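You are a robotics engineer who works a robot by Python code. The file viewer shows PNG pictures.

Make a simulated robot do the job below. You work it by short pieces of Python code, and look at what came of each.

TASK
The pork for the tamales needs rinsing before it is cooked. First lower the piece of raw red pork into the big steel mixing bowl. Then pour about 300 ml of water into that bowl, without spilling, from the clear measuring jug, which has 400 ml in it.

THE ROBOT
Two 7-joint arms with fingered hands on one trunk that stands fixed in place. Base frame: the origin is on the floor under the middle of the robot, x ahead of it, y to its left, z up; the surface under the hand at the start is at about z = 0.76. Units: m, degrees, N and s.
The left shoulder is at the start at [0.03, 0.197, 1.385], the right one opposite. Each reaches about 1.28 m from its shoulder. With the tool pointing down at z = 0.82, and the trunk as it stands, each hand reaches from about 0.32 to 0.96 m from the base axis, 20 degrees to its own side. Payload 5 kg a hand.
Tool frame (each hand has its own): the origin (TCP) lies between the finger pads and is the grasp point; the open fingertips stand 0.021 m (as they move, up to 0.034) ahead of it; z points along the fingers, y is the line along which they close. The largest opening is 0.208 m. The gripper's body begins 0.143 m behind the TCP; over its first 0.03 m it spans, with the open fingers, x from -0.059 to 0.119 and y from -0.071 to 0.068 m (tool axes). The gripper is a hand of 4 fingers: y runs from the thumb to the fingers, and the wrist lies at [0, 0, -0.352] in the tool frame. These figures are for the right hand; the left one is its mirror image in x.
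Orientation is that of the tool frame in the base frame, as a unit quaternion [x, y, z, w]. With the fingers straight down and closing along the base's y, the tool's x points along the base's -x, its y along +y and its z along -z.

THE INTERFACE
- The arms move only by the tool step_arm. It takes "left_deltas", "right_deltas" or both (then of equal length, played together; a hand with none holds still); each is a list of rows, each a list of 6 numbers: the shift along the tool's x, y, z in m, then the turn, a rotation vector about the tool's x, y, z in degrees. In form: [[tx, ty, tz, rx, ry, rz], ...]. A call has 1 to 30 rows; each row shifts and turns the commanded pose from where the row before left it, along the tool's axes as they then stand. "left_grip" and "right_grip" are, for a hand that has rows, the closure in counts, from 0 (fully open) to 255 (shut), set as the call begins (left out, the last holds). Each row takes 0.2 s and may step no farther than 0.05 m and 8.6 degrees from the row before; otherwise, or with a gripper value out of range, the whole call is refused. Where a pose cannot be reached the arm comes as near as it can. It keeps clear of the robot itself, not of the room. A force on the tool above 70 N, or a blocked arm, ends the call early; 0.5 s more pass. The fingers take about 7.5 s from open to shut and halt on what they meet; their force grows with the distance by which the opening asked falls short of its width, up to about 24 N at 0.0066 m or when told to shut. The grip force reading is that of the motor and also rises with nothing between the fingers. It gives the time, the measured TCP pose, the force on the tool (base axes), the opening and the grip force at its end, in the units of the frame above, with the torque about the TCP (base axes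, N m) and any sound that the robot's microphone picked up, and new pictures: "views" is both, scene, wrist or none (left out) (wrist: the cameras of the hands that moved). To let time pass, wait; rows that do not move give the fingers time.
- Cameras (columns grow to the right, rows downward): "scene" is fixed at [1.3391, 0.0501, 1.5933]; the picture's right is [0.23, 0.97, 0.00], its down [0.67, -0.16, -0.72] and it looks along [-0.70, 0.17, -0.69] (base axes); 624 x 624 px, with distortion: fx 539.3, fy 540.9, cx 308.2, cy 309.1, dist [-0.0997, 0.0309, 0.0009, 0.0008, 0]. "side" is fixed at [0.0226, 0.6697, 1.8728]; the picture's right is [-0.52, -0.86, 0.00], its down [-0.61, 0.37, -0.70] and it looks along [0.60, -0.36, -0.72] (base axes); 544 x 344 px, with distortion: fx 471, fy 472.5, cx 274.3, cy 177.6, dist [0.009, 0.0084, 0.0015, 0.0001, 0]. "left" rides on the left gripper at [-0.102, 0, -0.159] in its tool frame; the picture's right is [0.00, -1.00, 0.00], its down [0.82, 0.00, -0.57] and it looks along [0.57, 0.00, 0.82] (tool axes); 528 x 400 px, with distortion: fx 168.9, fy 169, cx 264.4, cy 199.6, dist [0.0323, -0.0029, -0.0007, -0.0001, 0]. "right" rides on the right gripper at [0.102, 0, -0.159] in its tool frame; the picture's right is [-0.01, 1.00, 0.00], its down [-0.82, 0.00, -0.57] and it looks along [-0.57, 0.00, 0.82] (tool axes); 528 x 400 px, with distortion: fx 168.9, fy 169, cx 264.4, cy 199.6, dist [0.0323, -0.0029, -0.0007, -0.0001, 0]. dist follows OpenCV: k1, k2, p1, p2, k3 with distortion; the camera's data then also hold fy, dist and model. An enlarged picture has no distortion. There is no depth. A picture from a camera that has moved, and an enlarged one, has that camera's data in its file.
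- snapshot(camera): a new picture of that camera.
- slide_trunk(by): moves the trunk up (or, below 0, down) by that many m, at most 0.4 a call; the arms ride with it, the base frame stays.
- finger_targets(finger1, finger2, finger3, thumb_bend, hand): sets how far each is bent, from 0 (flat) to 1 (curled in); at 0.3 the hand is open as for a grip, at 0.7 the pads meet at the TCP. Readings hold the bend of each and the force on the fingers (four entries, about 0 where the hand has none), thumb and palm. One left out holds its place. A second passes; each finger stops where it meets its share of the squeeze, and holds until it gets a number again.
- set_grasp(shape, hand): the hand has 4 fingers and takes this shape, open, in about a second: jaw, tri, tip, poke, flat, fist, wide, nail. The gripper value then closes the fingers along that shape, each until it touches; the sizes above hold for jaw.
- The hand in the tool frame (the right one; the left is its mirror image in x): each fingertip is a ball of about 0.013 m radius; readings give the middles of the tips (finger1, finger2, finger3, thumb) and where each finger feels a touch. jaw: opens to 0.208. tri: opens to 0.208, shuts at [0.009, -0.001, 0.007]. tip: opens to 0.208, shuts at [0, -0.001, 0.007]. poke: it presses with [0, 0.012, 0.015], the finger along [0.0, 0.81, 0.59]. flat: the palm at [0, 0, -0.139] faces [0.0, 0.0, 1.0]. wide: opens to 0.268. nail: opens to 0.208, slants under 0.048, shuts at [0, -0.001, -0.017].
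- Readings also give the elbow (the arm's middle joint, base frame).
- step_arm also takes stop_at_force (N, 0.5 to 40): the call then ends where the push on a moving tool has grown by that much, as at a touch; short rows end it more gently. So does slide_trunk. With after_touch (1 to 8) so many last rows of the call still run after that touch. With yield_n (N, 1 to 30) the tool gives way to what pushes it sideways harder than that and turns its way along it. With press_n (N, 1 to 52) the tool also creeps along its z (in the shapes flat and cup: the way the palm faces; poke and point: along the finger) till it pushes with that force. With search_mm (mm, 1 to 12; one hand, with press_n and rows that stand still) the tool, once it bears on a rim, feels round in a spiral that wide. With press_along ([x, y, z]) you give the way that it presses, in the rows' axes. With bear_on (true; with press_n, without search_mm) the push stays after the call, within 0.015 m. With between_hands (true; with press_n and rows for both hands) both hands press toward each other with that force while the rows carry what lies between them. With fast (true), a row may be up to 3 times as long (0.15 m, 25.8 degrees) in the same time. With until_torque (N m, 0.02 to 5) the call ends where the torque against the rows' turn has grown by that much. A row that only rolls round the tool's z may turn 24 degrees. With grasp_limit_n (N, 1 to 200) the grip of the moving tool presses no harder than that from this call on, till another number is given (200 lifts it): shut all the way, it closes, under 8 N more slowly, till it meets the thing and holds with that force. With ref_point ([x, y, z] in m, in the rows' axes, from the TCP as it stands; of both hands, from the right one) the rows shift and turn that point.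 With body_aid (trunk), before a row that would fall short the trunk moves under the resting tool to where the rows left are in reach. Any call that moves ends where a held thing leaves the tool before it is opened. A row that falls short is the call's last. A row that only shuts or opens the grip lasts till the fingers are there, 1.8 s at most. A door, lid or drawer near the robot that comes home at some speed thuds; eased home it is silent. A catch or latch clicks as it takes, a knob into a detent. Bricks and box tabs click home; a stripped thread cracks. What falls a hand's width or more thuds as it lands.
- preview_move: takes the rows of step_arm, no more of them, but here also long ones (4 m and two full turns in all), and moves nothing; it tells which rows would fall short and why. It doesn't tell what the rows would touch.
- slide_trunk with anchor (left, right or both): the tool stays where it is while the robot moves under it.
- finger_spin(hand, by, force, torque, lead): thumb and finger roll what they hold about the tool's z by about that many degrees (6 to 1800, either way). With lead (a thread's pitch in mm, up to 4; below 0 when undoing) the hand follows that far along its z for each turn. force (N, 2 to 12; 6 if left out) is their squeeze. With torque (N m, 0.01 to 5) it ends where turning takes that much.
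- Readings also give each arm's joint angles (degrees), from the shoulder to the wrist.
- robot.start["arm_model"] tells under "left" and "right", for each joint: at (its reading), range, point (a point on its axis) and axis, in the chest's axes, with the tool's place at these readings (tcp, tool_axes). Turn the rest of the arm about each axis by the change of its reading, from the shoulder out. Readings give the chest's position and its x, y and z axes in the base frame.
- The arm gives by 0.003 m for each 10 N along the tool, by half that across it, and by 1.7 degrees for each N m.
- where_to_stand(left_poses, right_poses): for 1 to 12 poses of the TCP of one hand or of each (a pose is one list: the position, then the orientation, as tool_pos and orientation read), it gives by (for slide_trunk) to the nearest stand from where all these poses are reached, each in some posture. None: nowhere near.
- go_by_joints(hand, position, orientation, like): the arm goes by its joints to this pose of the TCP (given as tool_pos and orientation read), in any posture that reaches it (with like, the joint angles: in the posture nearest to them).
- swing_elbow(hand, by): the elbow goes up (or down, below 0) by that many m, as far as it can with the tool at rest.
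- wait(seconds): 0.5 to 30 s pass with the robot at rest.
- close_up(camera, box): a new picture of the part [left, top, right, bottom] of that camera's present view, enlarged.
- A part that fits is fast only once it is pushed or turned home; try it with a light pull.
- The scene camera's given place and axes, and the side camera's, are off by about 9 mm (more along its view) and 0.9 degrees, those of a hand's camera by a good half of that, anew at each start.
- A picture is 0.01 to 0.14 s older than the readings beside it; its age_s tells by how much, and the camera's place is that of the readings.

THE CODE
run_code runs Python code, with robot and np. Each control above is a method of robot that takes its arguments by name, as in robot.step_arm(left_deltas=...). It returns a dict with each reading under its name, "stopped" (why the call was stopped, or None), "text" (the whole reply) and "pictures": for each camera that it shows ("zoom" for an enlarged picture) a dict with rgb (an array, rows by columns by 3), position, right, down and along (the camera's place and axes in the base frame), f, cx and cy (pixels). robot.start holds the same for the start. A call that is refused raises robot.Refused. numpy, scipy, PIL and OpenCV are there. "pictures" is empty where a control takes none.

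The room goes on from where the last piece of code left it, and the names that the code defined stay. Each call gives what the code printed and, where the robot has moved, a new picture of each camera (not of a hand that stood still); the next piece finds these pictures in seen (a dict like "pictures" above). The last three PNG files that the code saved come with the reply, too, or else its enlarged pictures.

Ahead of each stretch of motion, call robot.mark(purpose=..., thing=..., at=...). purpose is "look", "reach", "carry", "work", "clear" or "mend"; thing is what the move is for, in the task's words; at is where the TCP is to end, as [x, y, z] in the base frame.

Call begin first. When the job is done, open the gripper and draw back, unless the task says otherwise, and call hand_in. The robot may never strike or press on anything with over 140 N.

Request:
begin()

```text
The code runs in /workdir/runs/start0.
t: 0.0
left_tool_pos: [0.7506, 0.5194, 1.1537]
left_orientation: [0.0, 1.0, -0.001, -0.001]
left_contact_force: [0.6, 0.2, 0.1]
left_wrist_torque: [0.0, -0.03, 0.04]
left_width: 0.2077
left_grasp_force: 0.1
left_shape: jaw
left_bend: [0.3, 0.3, 0.3, 0.3]
left_finger forces: [0.0, 0.1, 0.1, 0.0, 0.0, 0.1]
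left_fingertips: [[-0.0374, 0.1171, 0.0087], [-0.0001, 0.117, 0.0073], [0.0373, 0.1171, 0.0081], [-0.0004, -0.1199, 0.0057]]
left_joint angles: [9.6, 39.6, -17.5, 72.3, -8.4, 61.6, 71.0]
left_elbow: [0.3623, 0.3786, 1.6831]
right_tool_pos: [0.7507, -0.067, 1.1071]
right_orientation: [0.0, 1.0, -0.001, 0.0]
right_contact_force: [-0.5, 0.1, 0.2]
right_wrist_torque: [0.0, -0.03, 0.01]
right_width: 0.208
right_grasp_force: 0.1
right_shape: jaw
right_bend: [0.3, 0.3, 0.3, 0.3]
right_finger forces: [0.0, 0.1, 0.1, 0.0, 0.0, 0.0]
right_fingertips: [[0.0373, 0.1158, 0.0091], [0.0002, 0.1163, 0.0088], [-0.0368, 0.1161, 0.0096], [-0.0001, -0.1189, 0.0062]]
right_joint angles: [-4.0, 46.9, 11.8, 86.5, -34.4, 56.8, -55.9]
right_elbow: [0.4082, -0.2642, 1.6756]
trunk travel left (down, up): [-0.237, 0.253]
chest position: [0.0064, 0.0014, 1.3814]
chest axes: [[1.0, -0.0002, -0.0047], [0.0002, 1.0, -0.0014], [0.0047, 0.0014, 1.0]]
at 0 s; pictures: scene, right, left, side
```

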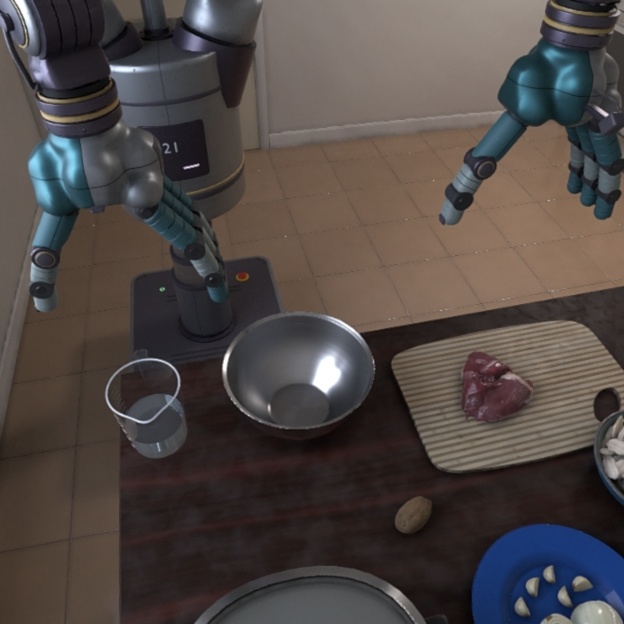

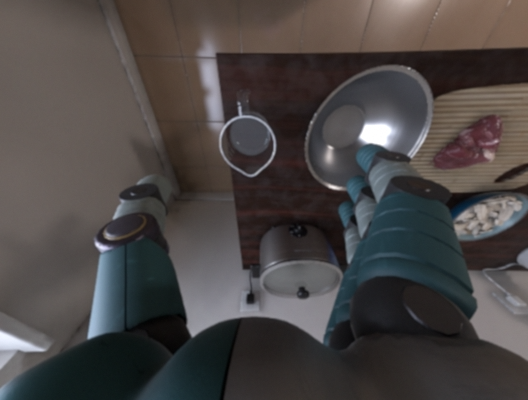

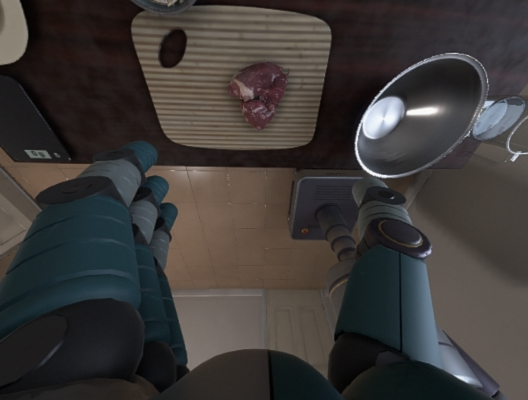

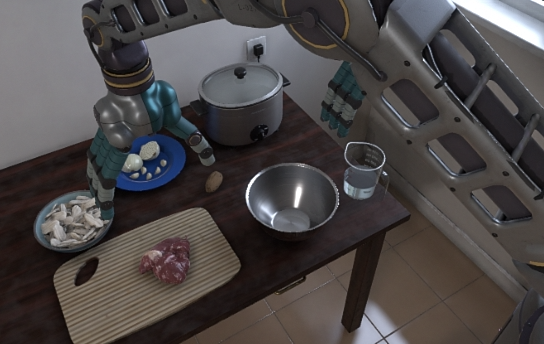

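```python
import numpy as np, cv2
from PIL import Image
S=robot.start
print(S.keys())
for k,p in S['pictures'].items():
    print(k,{kk:(v if kk!='rgb' else v.shape) for kk,v in p.items()})
print(S['arm_model'])
z1=robot.close_up(camera='scene',box=[85,335,215,465])
z2=robot.close_up(camera='side',box=[325,125,410,210])
z3=robot.close_up(camera='right',box=[200,85,300,185])
print(z1['text'])
for i,z in enumerate([z1,z2,z3]):
    p=z['pictures']['zoom']
    print({kk:(v if kk!='rgb' else v.shape) for kk,v in p.items()})
```

```text
dict_keys(['stopped', 'text', 't', 'left_tool_pos', 'left_orientation', 'left_contact_force', 'left_wrist_torque', 'left_width', 'left_grasp_force', 'left_shape', 'left_bend', 'left_finger forces', 'left_fingertips', 'left_joint angles', 'left_elbow', 'right_tool_pos', 'right_orientation', 'right_contact_force', 'right_wrist_torque', 'right_width', 'right_grasp_force', 'right_shape', 'right_bend', 'right_finger forces', 'right_fingertips', 'right_joint angles', 'right_elbow', 'trunk travel left (down, up)', 'chest position', 'chest axes', 'pictures', 'arm_model'])
scene {'position': array([1.3391, 0.0501, 1.5933]), 'right': array([0.231 , 0.9729, 0.    ]), 'down': array([ 0.6741, -0.1601, -0.7211]), 'along': array([-0.7016,  0.1666, -0.6928]), 'f': 539.3, 'cx': 308.2, 'cy': 309.1, 'fy': 540.9, 'dist': array([-0.0997,  0.0309,  0.0009,  0.0008,  0.    ]), 'model': 'radial', 'age_s': 0.088, 'rgb': (624, 624, 3)}
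right {'position': array([ 0.6474, -0.0634,  1.2661]), 'right': array([ 0.0034,  1.    , -0.0022]), 'down': array([ 0.8206, -0.0015,  0.5714]), 'along': array([ 0.5714, -0.0038, -0.8206]), 'f': 168.9, 'cx': 264.4, 'cy': 199.6, 'fy': 169.0, 'dist': array([ 0.0323, -0.0029, -0.0007, -0.0001,  0.    ]), 'model': 'radial', 'age_s': 0.084, 'rgb': (400, 528, 3)}
left {'position': array([0.853 , 0.5221, 1.3099]), 'right': array([ 0.0051, -1.    ,  0.0015]), 'down': array([-0.8193, -0.0033,  0.5734]), 'along': array([-0.5734, -0.0041, -0.8193]), 'f': 168.9, 'cx': 264.4, 'cy': 199.6, 'fy': 169.0, 'dist': array([ 0.0323, -0.0029, -0.0007, -0.0001,  0.    ]), 'model': 'radial', 'age_s': 0.09, 'rgb': (400, 528, 3)}
side {'position': array([0.0226, 0.6697, 1.8728]), 'right': array([-0.5154, -0.857 ,  0.    ]), 'down': array([-0.6143,  0.3694, -0.6973]), 'along': array([ 0.5976, -0.3594, -0.7168]), 'f': 471.0, 'cx': 274.3, 'cy': 177.6, 'fy': 472.5, 'dist': array([0.009 , 0.0084, 0.0015, 0.0001, 0.    ]), 'model': 'radial', 'age_s': 0.1, 'rgb': (344, 544, 3)}
{'left': {'at': [9.57, 39.59, -17.51, 72.33, -8.36, 61.62, 70.97], 'range': [[-129.0, 129.0], [-84.0, 118.0], [-147.0, 147.0], [2.0, 147.0], [-164.0, 164.0], [-115.0, 115.0], [-172.0, 172.0]], 'point': [[0.0243, 0.1342, -0.1652], [0.0235, 0.195, 0.0021], [0.1132, 0.2471, 0.1013], [0.3518, 0.3766, 0.302], [0.4867, 0.4297, 0.2736], [0.7377, 0.516, 0.1331], [0.7383, 0.5161, 0.0631]], 'axis': [[-0.0044, 0.3416, 0.9398], [-0.1648, 0.9268, -0.3376], [-0.6252, -0.3629, -0.691], [-0.3867, 0.9131, -0.1296], [-0.8357, -0.2875, 0.4679], [-0.3259, 0.9454, -0.0012], [-0.0083, -0.0016, 1.0]], 'slides': [False, False, False, False, False, False, False], 'tcp': [0.7406, 0.5166, -0.219], 'tool_axes': [[-1.0, 0.0001, -0.0083], [0.0001, 1.0, 0.0016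], [0.0083, 0.0016, -1.0]]}, 'right': {'at': [-4.04, 46.91, 11.78, 86.51, -34.36, 56.81, -55.93], 'range': [[-129.0, 129.0], [-84.0, 118.0], [-147.0, 147.0], [2.0, 147.0], [-164.0, 164.0], [-115.0, 115.0], [-172.0, 172.0]], 'point': [[0.0243, -0.1375, -0.1656], [0.0235, -0.1988, 0.0016], [0.1276, -0.2256, 0.0966], [0.3988, -0.2674, 0.2934], [0.527, -0.2104, 0.2471], [0.7367, -0.0694, 0.0848], [0.7373, -0.0693, 0.0148]], 'axis': [[0.0044, 0.3442, -0.9389], [-0.0721, 0.9366, 0.343], [0.7254, -0.1868, 0.6625], [-0.2104, 0.8563, 0.4717], [0.6983, 0.4693, -0.5405], [-0.5598, 0.8286, -0.0038], [0.009, 0.0014, -1.0]], 'slides': [False, False, False, False, False, False, False], 'tcp': [0.7398, -0.0689, -0.2674], 'tool_axes': [[-1.0, 0.0005, -0.009], [0.0005, 1.0, 0.0014], [0.009, 0.0014, -1.0]]}}
4.61 times; it has an f, cx and cy of its own
{'position': array([1.3391, 0.0501, 1.5933]), 'right': array([0.231 , 0.9729, 0.    ]), 'down': array([ 0.6741, -0.1601, -0.7211]), 'along': array([-0.7016,  0.1666, -0.6928]), 'f': 2486.5, 'cx': 1055.3, 'cy': -114.9, 'age_s': 0.088, 'rgb': (624, 624, 3)}
{'position': array([0.0226, 0.6697, 1.8728]), 'right': array([-0.5154, -0.857 ,  0.    ]), 'down': array([-0.6143,  0.3694, -0.6973]), 'along': array([ 0.5976, -0.3594, -0.7168]), 'f': 1920.2, 'cx': -107.9, 'cy': 213.9, 'age_s': 0.1, 'rgb': (346, 544, 3)}
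{'position': array([ 0.6474, -0.0634,  1.2661]), 'right': array([ 0.0034,  1.    , -0.0022]), 'down': array([ 0.8206, -0.0015,  0.5714]), 'along': array([ 0.5714, -0.0038, -0.8206]), 'f': 685.6, 'cx': 321.9, 'cy': 457.9, 'age_s': 0.084, 'rgb': (399, 528, 3)}
at 0 s; pictures: 002_zoom.png, 003_zoom.png, 004_zoom.png
```

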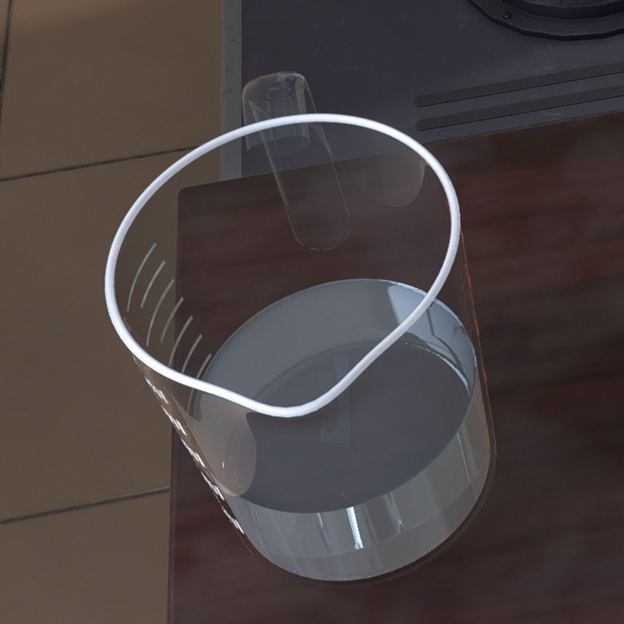

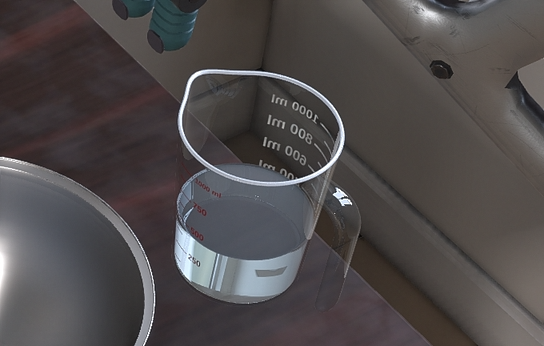

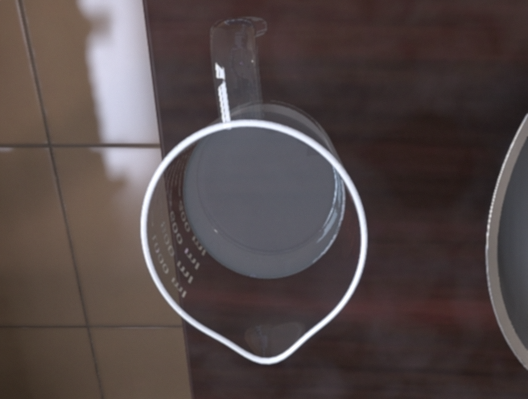

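```python
Z={}
Z['jug_scene']=z1['pictures']['zoom'];Z['jug_side']=z2['pictures']['zoom'];Z['jug_right']=z3['pictures']['zoom']
Z['pork_scene']=robot.close_up(camera='scene',box=[435,330,555,450])['pictures']['zoom']
Z['pork_side']=robot.close_up(camera='side',box=[115,225,215,295])['pictures']['zoom']
Z['pork_left']=robot.close_up(camera='left',box=[200,50,320,140])['pictures']['zoom']
for k,p in Z.items():
    print(k,{kk:(v if kk!='rgb' else v.shape) for kk,v in p.items() if kk in('f','cx','cy','rgb')})
```

```text
jug_scene {'f': 2486.5, 'cx': 1055.3, 'cy': -114.9, 'rgb': (624, 624, 3)}
jug_side {'f': 1920.2, 'cx': -107.9, 'cy': 213.9, 'rgb': (346, 544, 3)}
jug_right {'f': 685.6, 'cx': 321.9, 'cy': 457.9, 'rgb': (399, 528, 3)}
pork_scene {'f': 2677.8, 'cx': -632.7, 'cy': -97.4, 'rgb': (624, 624, 3)}
pork_side {'f': 2336.6, 'cx': 813.3, 'cy': -233.9, 'rgb': (346, 544, 3)}
pork_left {'f': 749.3, 'cx': 283.1, 'cy': 654.3, 'rgb': (399, 528, 3)}
at 0 s; pictures: 005_zoom.png, 006_zoom.png, 007_zoom.png
```

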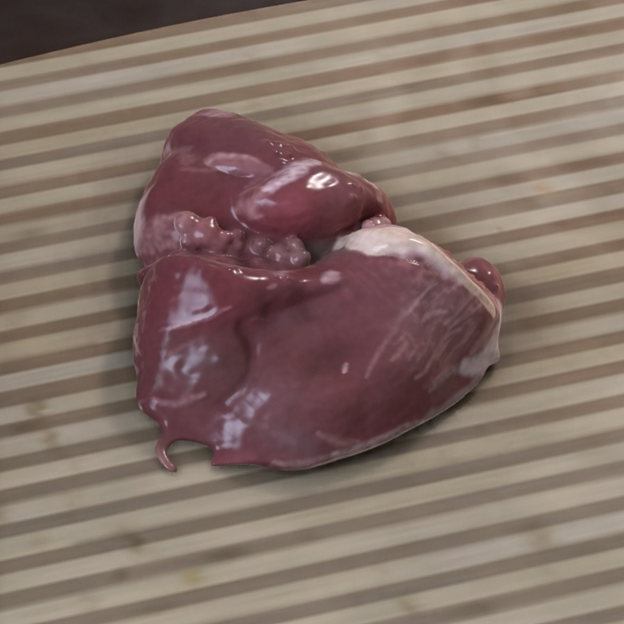

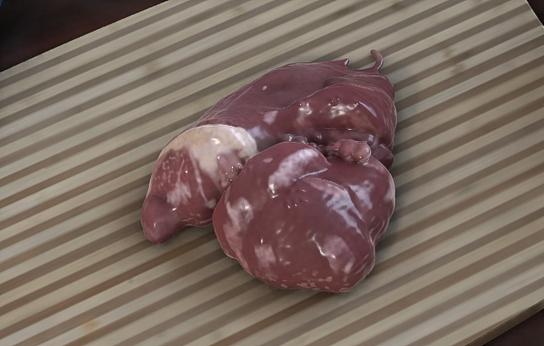

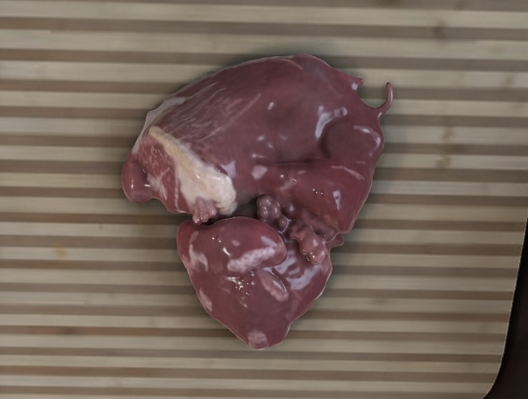

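```python
Z['bowl_scene']=robot.close_up(camera='scene',box=[205,285,390,470])['pictures']['zoom']
Z['bowl_side']=robot.close_up(camera='side',box=[225,150,360,250])['pictures']['zoom']
Z['bowl_right']=robot.close_up(camera='right',box=[280,50,460,200])['pictures']['zoom']
for k,p in Z.items():
    print(k,{kk:(v if kk!='rgb' else v.shape) for kk,v in p.items() if kk in('f','cx','cy','rgb')})
```

```text
jug_scene {'f': 2486.5, 'cx': 1055.3, 'cy': -114.9, 'rgb': (624, 624, 3)}
jug_side {'f': 1920.2, 'cx': -107.9, 'cy': 213.9, 'rgb': (346, 544, 3)}
jug_right {'f': 685.6, 'cx': 321.9, 'cy': 457.9, 'rgb': (399, 528, 3)}
pork_scene {'f': 2677.8, 'cx': -632.7, 'cy': -97.4, 'rgb': (624, 624, 3)}
pork_side {'f': 2336.6, 'cx': 813.3, 'cy': -233.9, 'rgb': (346, 544, 3)}
pork_left {'f': 749.3, 'cx': 283.1, 'cy': 654.3, 'rgb': (399, 528, 3)}
bowl_scene {'f': 1798.4, 'cx': 348.4, 'cy': 81.6, 'rgb': (624, 624, 3)}
bowl_side {'f': 1633.9, 'cx': 208.8, 'cy': 95.5, 'rgb': (346, 544, 3)}
bowl_right {'f': 460.4, 'cx': -14.4, 'cy': 397.6, 'rgb': (399, 528, 3)}
at 0 s; pictures: 008_zoom.png, 009_zoom.png, 010_zoom.png
```

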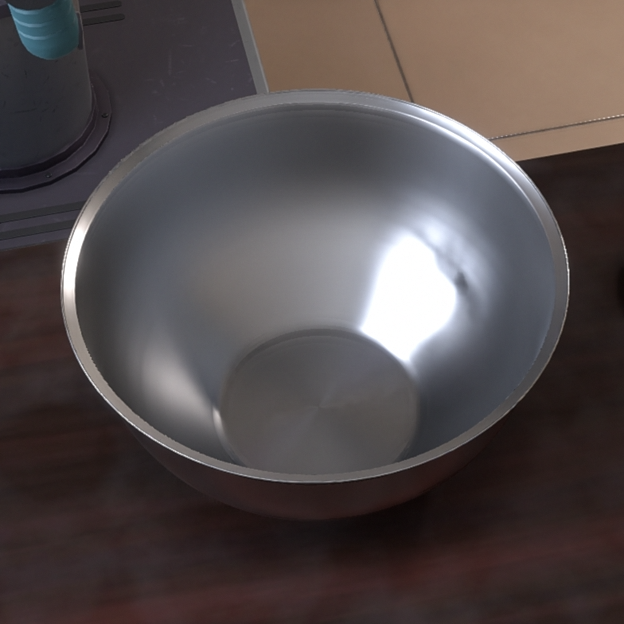

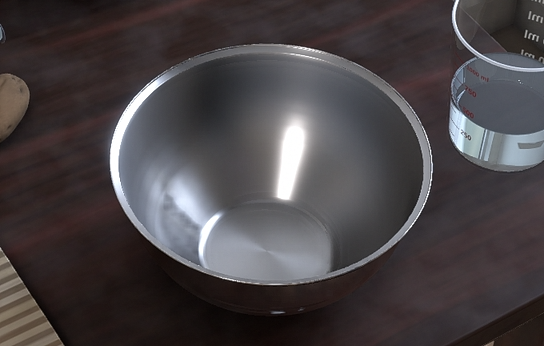

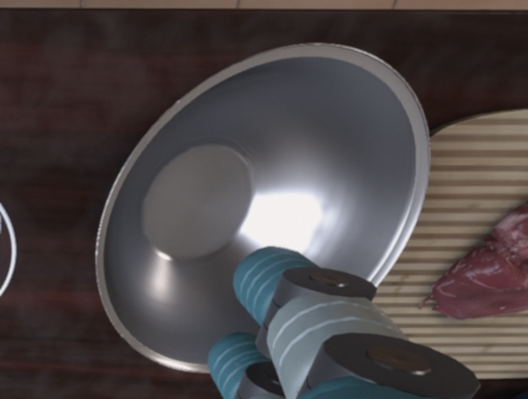

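```python
from scipy.optimize import least_squares
from scipy.spatial.transform import Rotation as Rot, Slerp
np.set_printoptions(precision=4,suppress=True,linewidth=160)
def ray(p,u,v):
    f=p['f'];fy=p.get('fy',f)
    if 'dist' in p and p['dist'] is not None:
        K=np.array([[f,0,p['cx']],[0,fy,p['cy']],[0,0,1]])
        x,y=cv2.undistortPointsIter(np.array([[[u,v]]],float),K,np.array(p['dist'],float),None,None,(3,100,1e-9))[0,0]
    else:
        x=(u-p['cx'])/f;y=(v-p['cy'])/fy
    d=x*np.array(p['right'])+y*np.array(p['down'])+np.array(p['along'])
    return np.array(p['position']),d/np.linalg.norm(d)
def proj(p,P):
    P=np.atleast_2d(P)-p['position']
    z=P@p['along'];x=P@p['right']/z;y=P@p['down']/z
    if 'dist' in p and p['dist'] is not None:
        k1,k2,p1,p2,k3=p['dist'];r2=x*x+y*y;c=1+k1*r2+k2*r2**2+k3*r2**3
        x,y=x*c+2*p1*x*y+p2*(r2+2*x*x),y*c+p1*(r2+2*y*y)+2*p2*x*y
    return np.stack([p['f']*x+p['cx'],p.get('fy',p['f'])*y+p['cy']],1)
def onz(p,u,v,z):
    o,d=ray(p,u,v);return o+d*(z-o[2])/d[2]
def tri(obs):
    A=np.zeros((3,3));b=np.zeros(3);R=[]
    for p,u,v in obs:
        o,d=ray(p,u,v);M=np.eye(3)-np.outer(d,d);A+=M;b+=M@o;R.append((o,M))
    X=np.linalg.solve(A,b)
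    return X,np.array([np.linalg.norm(M@(X-o)) for o,M in R])
print('pork tail',tri([(Z['pork_scene'],173,468),(Z['pork_side'],374,51),(Z['pork_left'],388,84)]))
print('pork corner',tri([(Z['pork_scene'],213,463),(Z['pork_side'],348,60),(Z['pork_left'],362,80)]))
print('pork knob',tri([(Z['pork_scene'],484,272),(Z['pork_side'],155,222),(Z['pork_left'],133,185)]))
print('pork white dot',tri([(Z['pork_scene'],331,277),(Z['pork_side'],270,117),(Z['pork_left'],259,172)]))
print('pork white top',tri([(Z['pork_scene'],285,177),(Z['pork_side'],291,168),(Z['pork_left'],252,259)]))
print('bowl bottom',tri([(Z['bowl_scene'],320,408),(Z['bowl_side'],267,251),(Z['bowl_right'],197,202)]))
print('spout',tri([(Z['jug_scene'],292,412),(Z['jug_side'],192,75),(Z['jug_right'],268,361)]))
def fitcirc(obs,x0):
    def res(q):
        r=[]
        for p,pts in obs:
            for u,v in pts:
                P=onz(p,u,v,q[2]);r.append(np.hypot(P[0]-q[0],P[1]-q[1])-q[3])
        return r
    s=least_squares(res,x0);return s.x,np.std(s.fun)
def fitcircz(p,pts,z):
    P=np.array([onz(p,u,v,z) for u,v in pts])
    s=least_squares(lambda q:np.hypot(P[:,0]-q[0],P[:,1]-q[1])-q[2],[P[:,0].mean(),P[:,1].mean(),.05]);return s.x,np.std(s.fun)
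bowlobs=[(Z['bowl_scene'],[(62,285),(320,89),(569,280),(320,483),(130,424),(500,420),(125,159),(500,149)]),
(Z['bowl_side'],[(110,160),(265,44),(433,168),(275,285),(150,240),(400,240),(150,83),(390,87)]),
(Z['bowl_right'],[(96,260),(320,43),(430,150),(180,370),(180,97),(400,255),(120,340)])]
print('bowl',fitcirc(bowlobs,[.7,.2,.87,.13]))
for p,pts in bowlobs: print(fitcircz(p,pts,.875))
jugobs=[(Z['jug_scene'],[(110,280),(320,118),(456,215),(200,152),(135,210),(410,145),(440,283),(135,345)]),
(Z['jug_side'],[(181,125),(342,135),(275,183),(215,168),(320,172),(310,92),(270,75)]),
(Z['jug_right'],[(144,230),(250,123),(364,235),(175,155),(330,158),(175,303),(345,298)])]
print('jug',fitcirc(jugobs,[.7,-.1,.9,.06]))
for p,pts in jugobs: print(fitcircz(p,pts,.91))
```

```text
pork tail (array([0.8703, 0.4608, 0.7787]), array([0.0031, 0.0019, 0.0044]))
pork corner (array([0.8719, 0.4759, 0.7789]), array([0.0033, 0.0018, 0.0044]))
pork knob (array([0.8205, 0.6107, 0.7847]), array([0.0036, 0.0026, 0.0052]))
pork white dot (array([0.8294, 0.5344, 0.8159]), array([0.0033, 0.002 , 0.0044]))
pork white top (array([0.7868, 0.5379, 0.8218]), array([0.0043, 0.0015, 0.0048]))
bowl bottom (array([0.7559, 0.1649, 0.7622]), array([0.009 , 0.005 , 0.0115]))
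spout (array([ 0.8311, -0.0878,  0.9082]), array([0.004 , 0.0065, 0.0087]))
bowl (array([0.7575, 0.1643, 0.8859, 0.1297]), np.float64(0.006836971944321129))
(array([0.7429, 0.1743, 0.132 ]), np.float64(0.0005008346445678162))
(array([0.7683, 0.1615, 0.1322]), np.float64(0.0005775757066161211))
(array([0.7603, 0.1576, 0.1306]), np.float64(0.0010951630548720287))
jug (array([ 0.7606, -0.0916,  0.9091,  0.0576]), np.float64(0.0046845605650265194))
(array([ 0.7608, -0.0854,  0.058 ]), np.float64(0.00033892439285194314))
(array([ 0.762 , -0.09  ,  0.0581]), np.float64(0.0008038484143876489))
(array([ 0.759 , -0.0994,  0.0564]), np.float64(0.0003575022646788217))
at 0 s; pictures: none, as the robot has not moved
```

```python
def pose(r,h):
    return np.array(r[h+'_tool_pos']),Rot.from_quat(r[h+'_orientation'])
def tips(r,h):
    p,R=pose(r,h);return p+R.apply(np.array(r[h+'_fingertips']))
def draw(p,pts,rad=None,col=(255,255,0),img=None):
    im=np.ascontiguousarray(p['rgb']).copy() if img is None else img
    pts=np.atleast_2d(pts)
    uv=proj(p,pts)
    for P,(u,v) in zip(pts,uv):
        if not(abs(u)<5000 and abs(v)<5000): continue
        r=1 if rad is None else rad*p['f']/((P-p['position'])@p['along'])
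        if r<=0: continue
        cv2.circle(im,(int(u*16),int(v*16)),int(r*16),col,1,cv2.LINE_AA,4)
    return im
TL,TR=tips(S,'left'),tips(S,'right')
Z['rt_scene']=robot.close_up(camera='scene',box=[15,170,245,400])['pictures']['zoom']
Z['lt_scene']=robot.close_up(camera='scene',box=[424,80,624,280])['pictures']['zoom']
Z['t_side']=robot.close_up(camera='side',box=[80,80,370,260])['pictures']['zoom']
for k in ['rt_scene','lt_scene','t_side']:
    im=draw(Z[k],np.vstack([TL,TR]),.013)
    if k=='t_side': im=cv2.resize(im,None,fx=2,fy=2,interpolation=cv2.INTER_CUBIC)
    Image.fromarray(im).save(k+'.png')
    print(k,proj(Z[k],np.vstack([TL,TR])))
```

```text
rt_scene [[1567.0059  128.0135]
 [1528.3045   91.0343]
 [1490.8235   59.3213]
 [1154.1113  141.6341]
 [ 527.5337  262.5991]
 [ 535.2629  304.3156]
 [ 542.4341  350.6517]
 [  73.0888  369.7918]]
lt_scene [[  535.2336   423.2481]
 [  491.8354   381.781 ]
 [  449.8057   346.2194]
 [   72.2302   438.5217]
 [ -630.3886   574.1669]
 [ -621.7213   620.9462]
 [ -613.6798   672.9055]
 [-1139.9847   694.3684]]
t_side [[ 37.5656 209.5473]
 [ 47.3433 230.0569]
 [ 57.9652 253.0421]
 [243.221  151.6511]
 [494.9303 102.8876]
 [478.33    87.7639]
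 [462.7049  73.6702]
 [608.5562  33.1848]]
at 0 s; pictures: rt_scene.png, lt_scene.png, t_side.png
```

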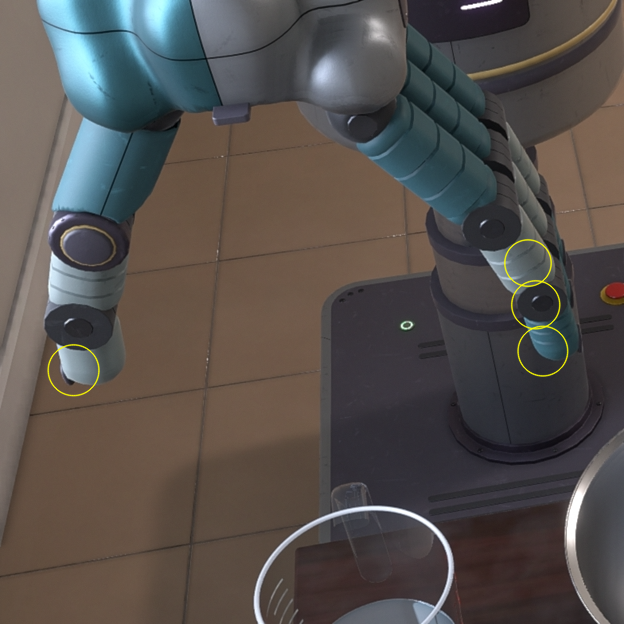

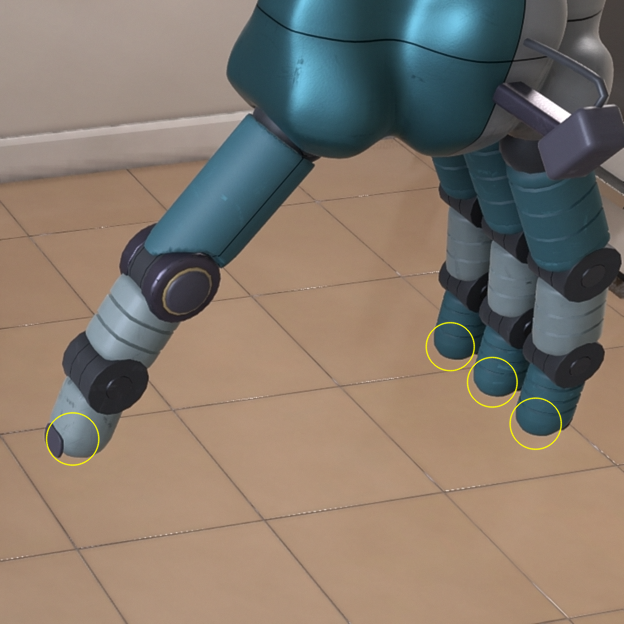

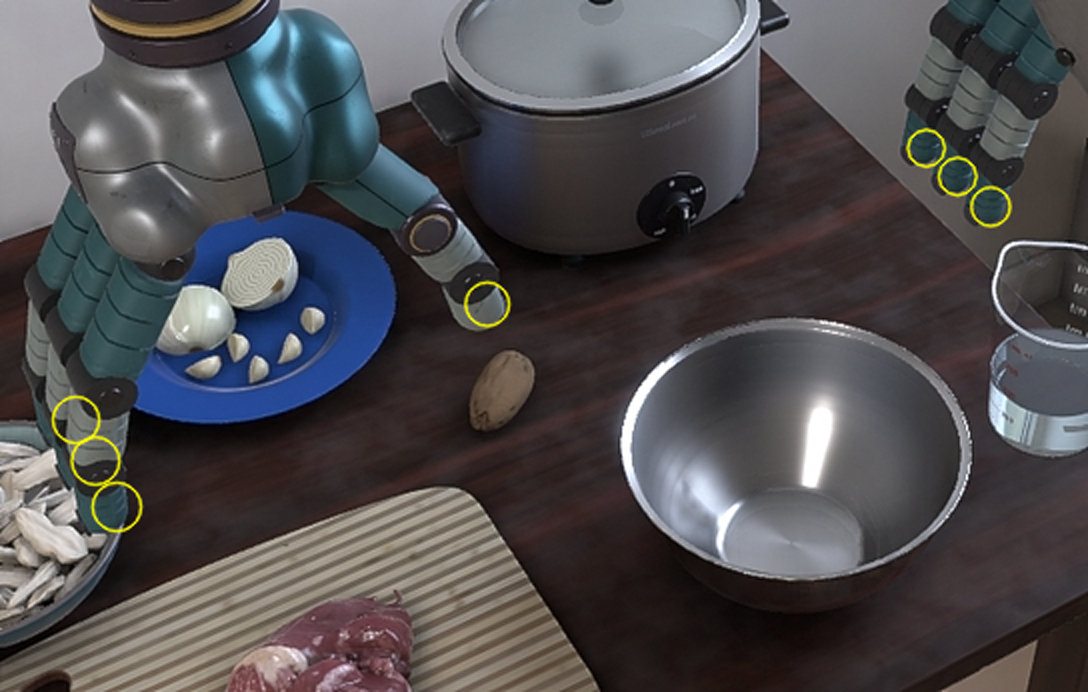

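```python
camnames=['scene','side','left','right']
def camof(k): return k.split('_')[-1]
def corr(p,c):
    # c: 3 shift (camera axes), 3 rotvec (camera axes, rad)
    q=dict(p);B=np.stack([p['right'],p['down'],p['along']],1)
    q['position']=p['position']+B@c[:3]
    B2=B@Rot.from_rotvec(c[3:]).as_matrix()
    q['right'],q['down'],q['along']=B2[:,0],B2[:,1],B2[:,2]
    return q
for n in camnames: Z['full_'+n]=S['pictures'][n]
known=[('rt_scene',TR[3],84,360),('rt_scene',TR[2],552,340),('lt_scene',TL[3],73,433),('lt_scene',TL[0],537,414),('lt_scene',TL[1],494,376),('lt_scene',TL[2],453,340),
('t_side',TL[2],53,257),('t_side',TL[3],239,155.5),('t_side',TR[0],494,104),('t_side',TR[1],477.5,88.5),('t_side',TR[2],462,75)]
pts=[[('pork_scene',173,468),('pork_side',374,51),('pork_left',388,84)],
[('pork_scene',213,463),('pork_side',348,60),('pork_left',362,80)],
[('pork_scene',484,272),('pork_side',155,222),('pork_left',133,185)],
[('pork_scene',331,277),('pork_side',270,117),('pork_left',259,172)],
[('pork_scene',285,177),('pork_side',291,168),('pork_left',252,259)],
[('bowl_scene',320,408),('bowl_side',267,251),('bowl_right',197,202),('full_left',383,117)],
[('jug_scene',292,412),('jug_side',192,75),('jug_right',268,361)],
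[('jug_scene',179,188),('full_side',411,214),('full_right',216,53)],
[('full_side',240,71),('full_right',303,292)],
]
bowlc=[('bowl_scene',bowlobs[0][1]),('bowl_side',bowlobs[1][1]),('bowl_right',bowlobs[2][1]),('full_left',[(355,152),(455,53),(489,85),(385,179),(400,74),(450,153)])]
jugc=[('jug_scene',jugobs[0][1]),('jug_side',jugobs[1][1]),('jug_right',jugobs[2][1])]
X0=np.array([tri([(Z[k],u,v) for k,u,v in o])[0] for o in pts])
def unpack(q):
    C={n:q[6*i:6*i+6] for i,n in enumerate(camnames)}
    return C,q[24:28],q[28:32],q[32:].reshape(-1,3)
def res(q):
    C,b,j,X=unpack(q);r=[]
    for n in camnames:
        s=1 if n in('scene','side') else .55
        r+=list(C[n][:3]/(s*np.array([.005,.005,.008])))+list(C[n][3:]/(s*np.radians(.55)))
    G=lambda k:corr(Z[k],C[camof(k)])
    def e(k,P,u,v,s):
        o,d=ray(G(k),u,v);w=P-o;return list((w-d*(w@d))/s)
    for k,P,u,v in known: r+=e(k,P,u,v,.002)
    for o,P in zip(pts,X):
        for k,u,v in o: r+=e(k,P,u,v,.004 if k.startswith('full') else .0015)
    for cc,obs in((b,bowlc),(j,jugc)):
        for k,ps in obs:
            g=G(k)
            for u,v in ps:
                P=onz(g,u,v,cc[2]);r.append((np.hypot(P[0]-cc[0],P[1]-cc[1])-cc[3])/(.003 if k.startswith('full') else .0012))
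    return np.array(r)
q0=np.concatenate([np.zeros(24),[.757,.164,.88,.13],[.76,-.09,.91,.058],X0.ravel()])
sol=least_squares(res,q0)
C,bowl,jug,X=unpack(sol.x)
print(np.sqrt(np.mean(sol.fun**2)))
for n in camnames: print(n,C[n][:3],np.degrees(C[n][3:]))
print('bowl',bowl,'jug',jug);print(X)
G=lambda k:corr(Z[k],C[camof(k)])
```

```text
0.5772612976250717
scene [-0.0016  0.0019 -0.0073] [-0.2134 -0.1653  0.0408]
side [-0.     -0.0045  0.0089] [-0.1112  0.097   0.1776]
left [ 0.0031  0.0009 -0.0003] [-0.1453  0.4332 -0.1272]
right [ 0.0042  0.0036 -0.0071] [-0.4266  0.5343  0.14  ]
bowl [0.7604 0.1652 0.8878 0.1299] jug [ 0.7645 -0.0928  0.9073  0.0582]
[[ 0.8729  0.4556  0.7758]
 [ 0.8745  0.4708  0.776 ]
 [ 0.8228  0.6056  0.7828]
 [ 0.8317  0.5294  0.8137]
 [ 0.789   0.5328  0.8201]
 [ 0.7595  0.1658  0.7646]
 [ 0.8359 -0.0888  0.9067]
 [ 0.6015 -0.1654  0.7638]
 [ 1.2315  0.0708  0.9911]]
at 0 s; pictures: none, as the robot has not moved
```

```python
def ortho(p,z,x0,x1,y0,y1,s=2500):
    xs=np.arange(x1,x0,-1/s);ys=np.arange(y1,y0,-1/s)
    XX,YY=np.meshgrid(xs,ys,indexing='ij')
    uv=proj(p,np.stack([XX.ravel(),YY.ravel(),np.full(XX.size,z)],1)).astype(np.float32)
    im=cv2.remap(np.ascontiguousarray(p['rgb']),uv[:,0].reshape(XX.shape),uv[:,1].reshape(XX.shape),cv2.INTER_LINEAR)
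    for x in np.arange(np.ceil(x0*50)/50,x1,.02):
        r=int((x1-x)*s);cv2.line(im,(0,r),(im.shape[1],r),(0,200,255),1);cv2.putText(im,'%.2f'%x,(0,r-2),0,.4,(255,255,0),1)
    for y in np.arange(np.ceil(y0*50)/50,y1,.02):
        c=int((y1-y)*s);cv2.line(im,(c,0),(c,im.shape[0]),(0,200,255),1);cv2.putText(im,'%.2f'%y,(c+2,10),0,.4,(255,255,0),1)
    return im
ims=[ortho(G(k),.79,.72,.92,.43,.63) for k in('pork_left','pork_scene','pork_side')]
Image.fromarray(np.hstack(ims)).save('o.png')
# jug water surface and base
wat=[(G('jug_scene'),[(370,280),(475,360),(310,513),(420,465),(240,325),(300,290),(440,300),(250,503),(465,410)]),
(G('jug_side'),[(177,205),(245,164),(245,260),(200,245),(290,250),(200,173),(310,215)]),
(G('jug_right'),[(183,195),(265,278),(345,200),(210,257),(320,255)])]
print('water',fitcirc(wat,[.76,-.09,.82,.05]))
for p,ps in wat: print(fitcircz(p,ps,.815))
base=[(G('jug_scene'),[(340,581),(490,455),(440,540),(270,560),(475,500),(390,571)]),(G('jug_side'),[(240,303),(176,258),(200,290),(280,293),(297,275)])]
for p,ps in base: print('base',fitcircz(p,ps,.765))
# handle
print('handle tip',tri([(G('jug_scene'),325,240),(G('jug_side'),328,303),(G('jug_right'),250,27)]))
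print('handle top',tri([(G('jug_scene'),275,80),(G('jug_side'),350,208),(G('jug_right'),233,35)]))
for k in('jug_side','jug_scene'):
    im=Z[k]['rgb'].astype(float)
    im=np.clip((im/255)**.7*300,0,255).astype(np.uint8)
    Image.fromarray(cv2.resize(im,None,fx=2 if k=='jug_side' else 1.5,fy=2 if k=='jug_side' else 1.5,interpolation=cv2.INTER_CUBIC)).save(k+'.png')
```

```text
water (array([ 0.7645, -0.093 ,  0.8202,  0.0513]), np.float64(0.001010027643470348))
(array([ 0.7603, -0.0945,  0.0517]), np.float64(0.0007360791350480378))
(array([ 0.7682, -0.0954,  0.051 ]), np.float64(0.0005853998949417055))
(array([ 0.7664, -0.094 ,  0.0523]), np.float64(0.0006969789716006667))
base (array([ 0.7617, -0.0937,  0.0486]), np.float64(0.00043452632466183276))
base (array([ 0.7662, -0.0958,  0.048 ]), np.float64(0.0003276168659486664))
handle tip (array([ 0.6723, -0.0994,  0.7983]), array([0.0009, 0.0018, 0.0012]))
handle top (array([ 0.6722, -0.099 ,  0.8971]), array([0.0026, 0.0028, 0.0022]))
at 0 s; pictures: o.png, jug_side.png, jug_scene.png
```

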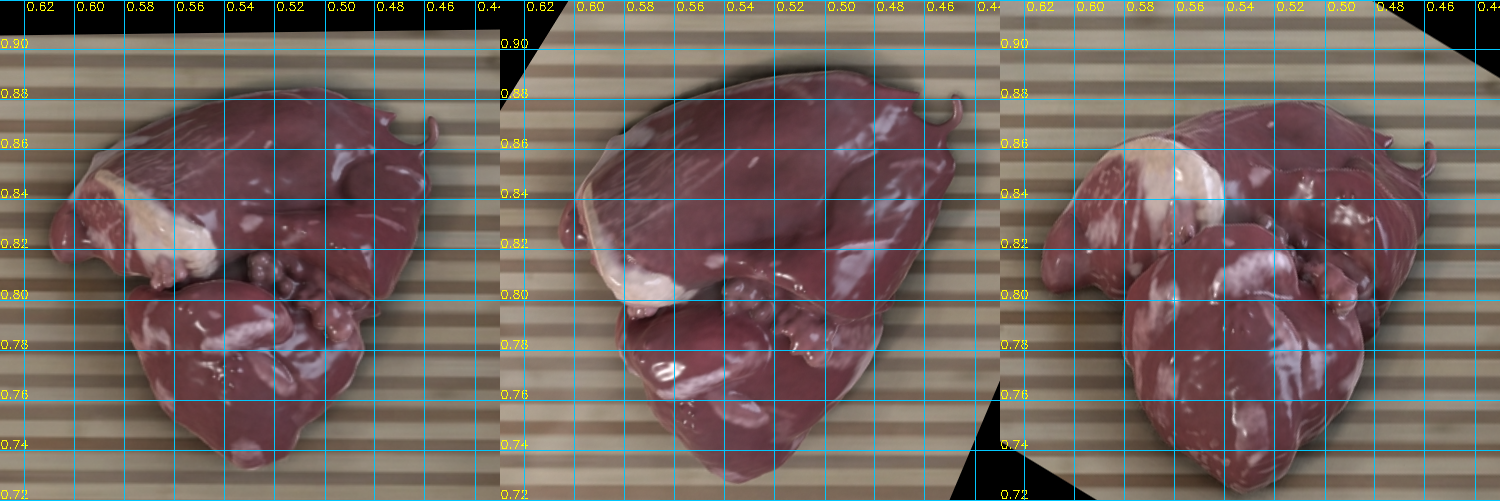

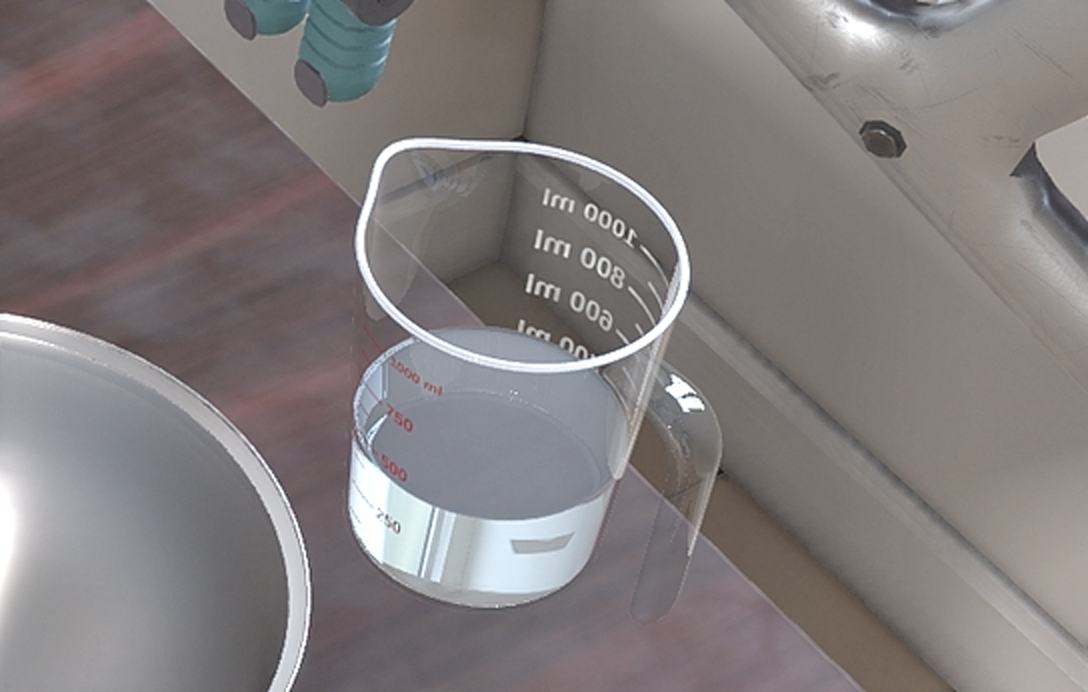

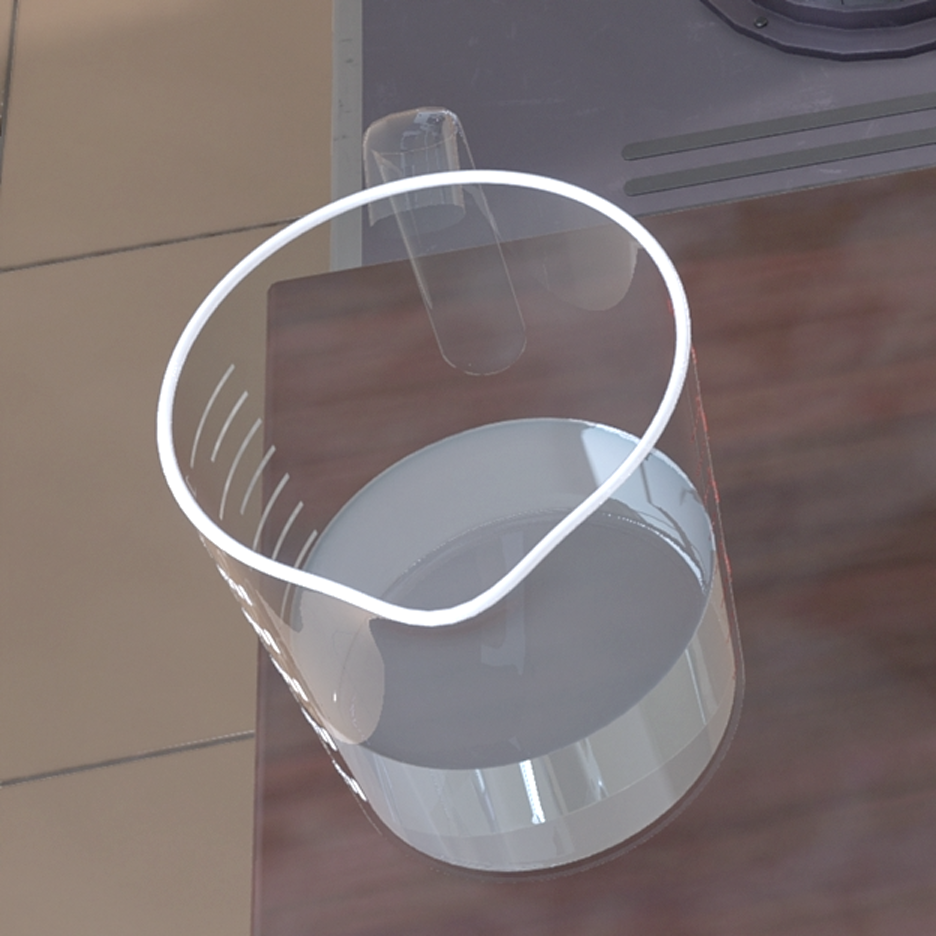

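```python
Z['pork_right']=robot.close_up(camera='right',box=[420,100,520,180])['pictures']['zoom']
Z['bowl_left']=robot.close_up(camera='left',box=[335,40,528,190])['pictures']['zoom']
def brt(im,g=.6,s=1.5):
    im=np.clip((im.astype(float)/255)**g*290,0,255).astype(np.uint8)
    return cv2.resize(im,None,fx=s,fy=s,interpolation=cv2.INTER_CUBIC)
Image.fromarray(brt(Z['pork_right']['rgb'],.85,2)).save('a.png')
Image.fromarray(brt(Z['bowl_left']['rgb'],.6,2)).save('b.png')
Image.fromarray(brt(Z['bowl_scene']['rgb'],.5,1.5)).save('c.png')
```

```text
at 0 s; pictures: a.png, b.png, c.png
```

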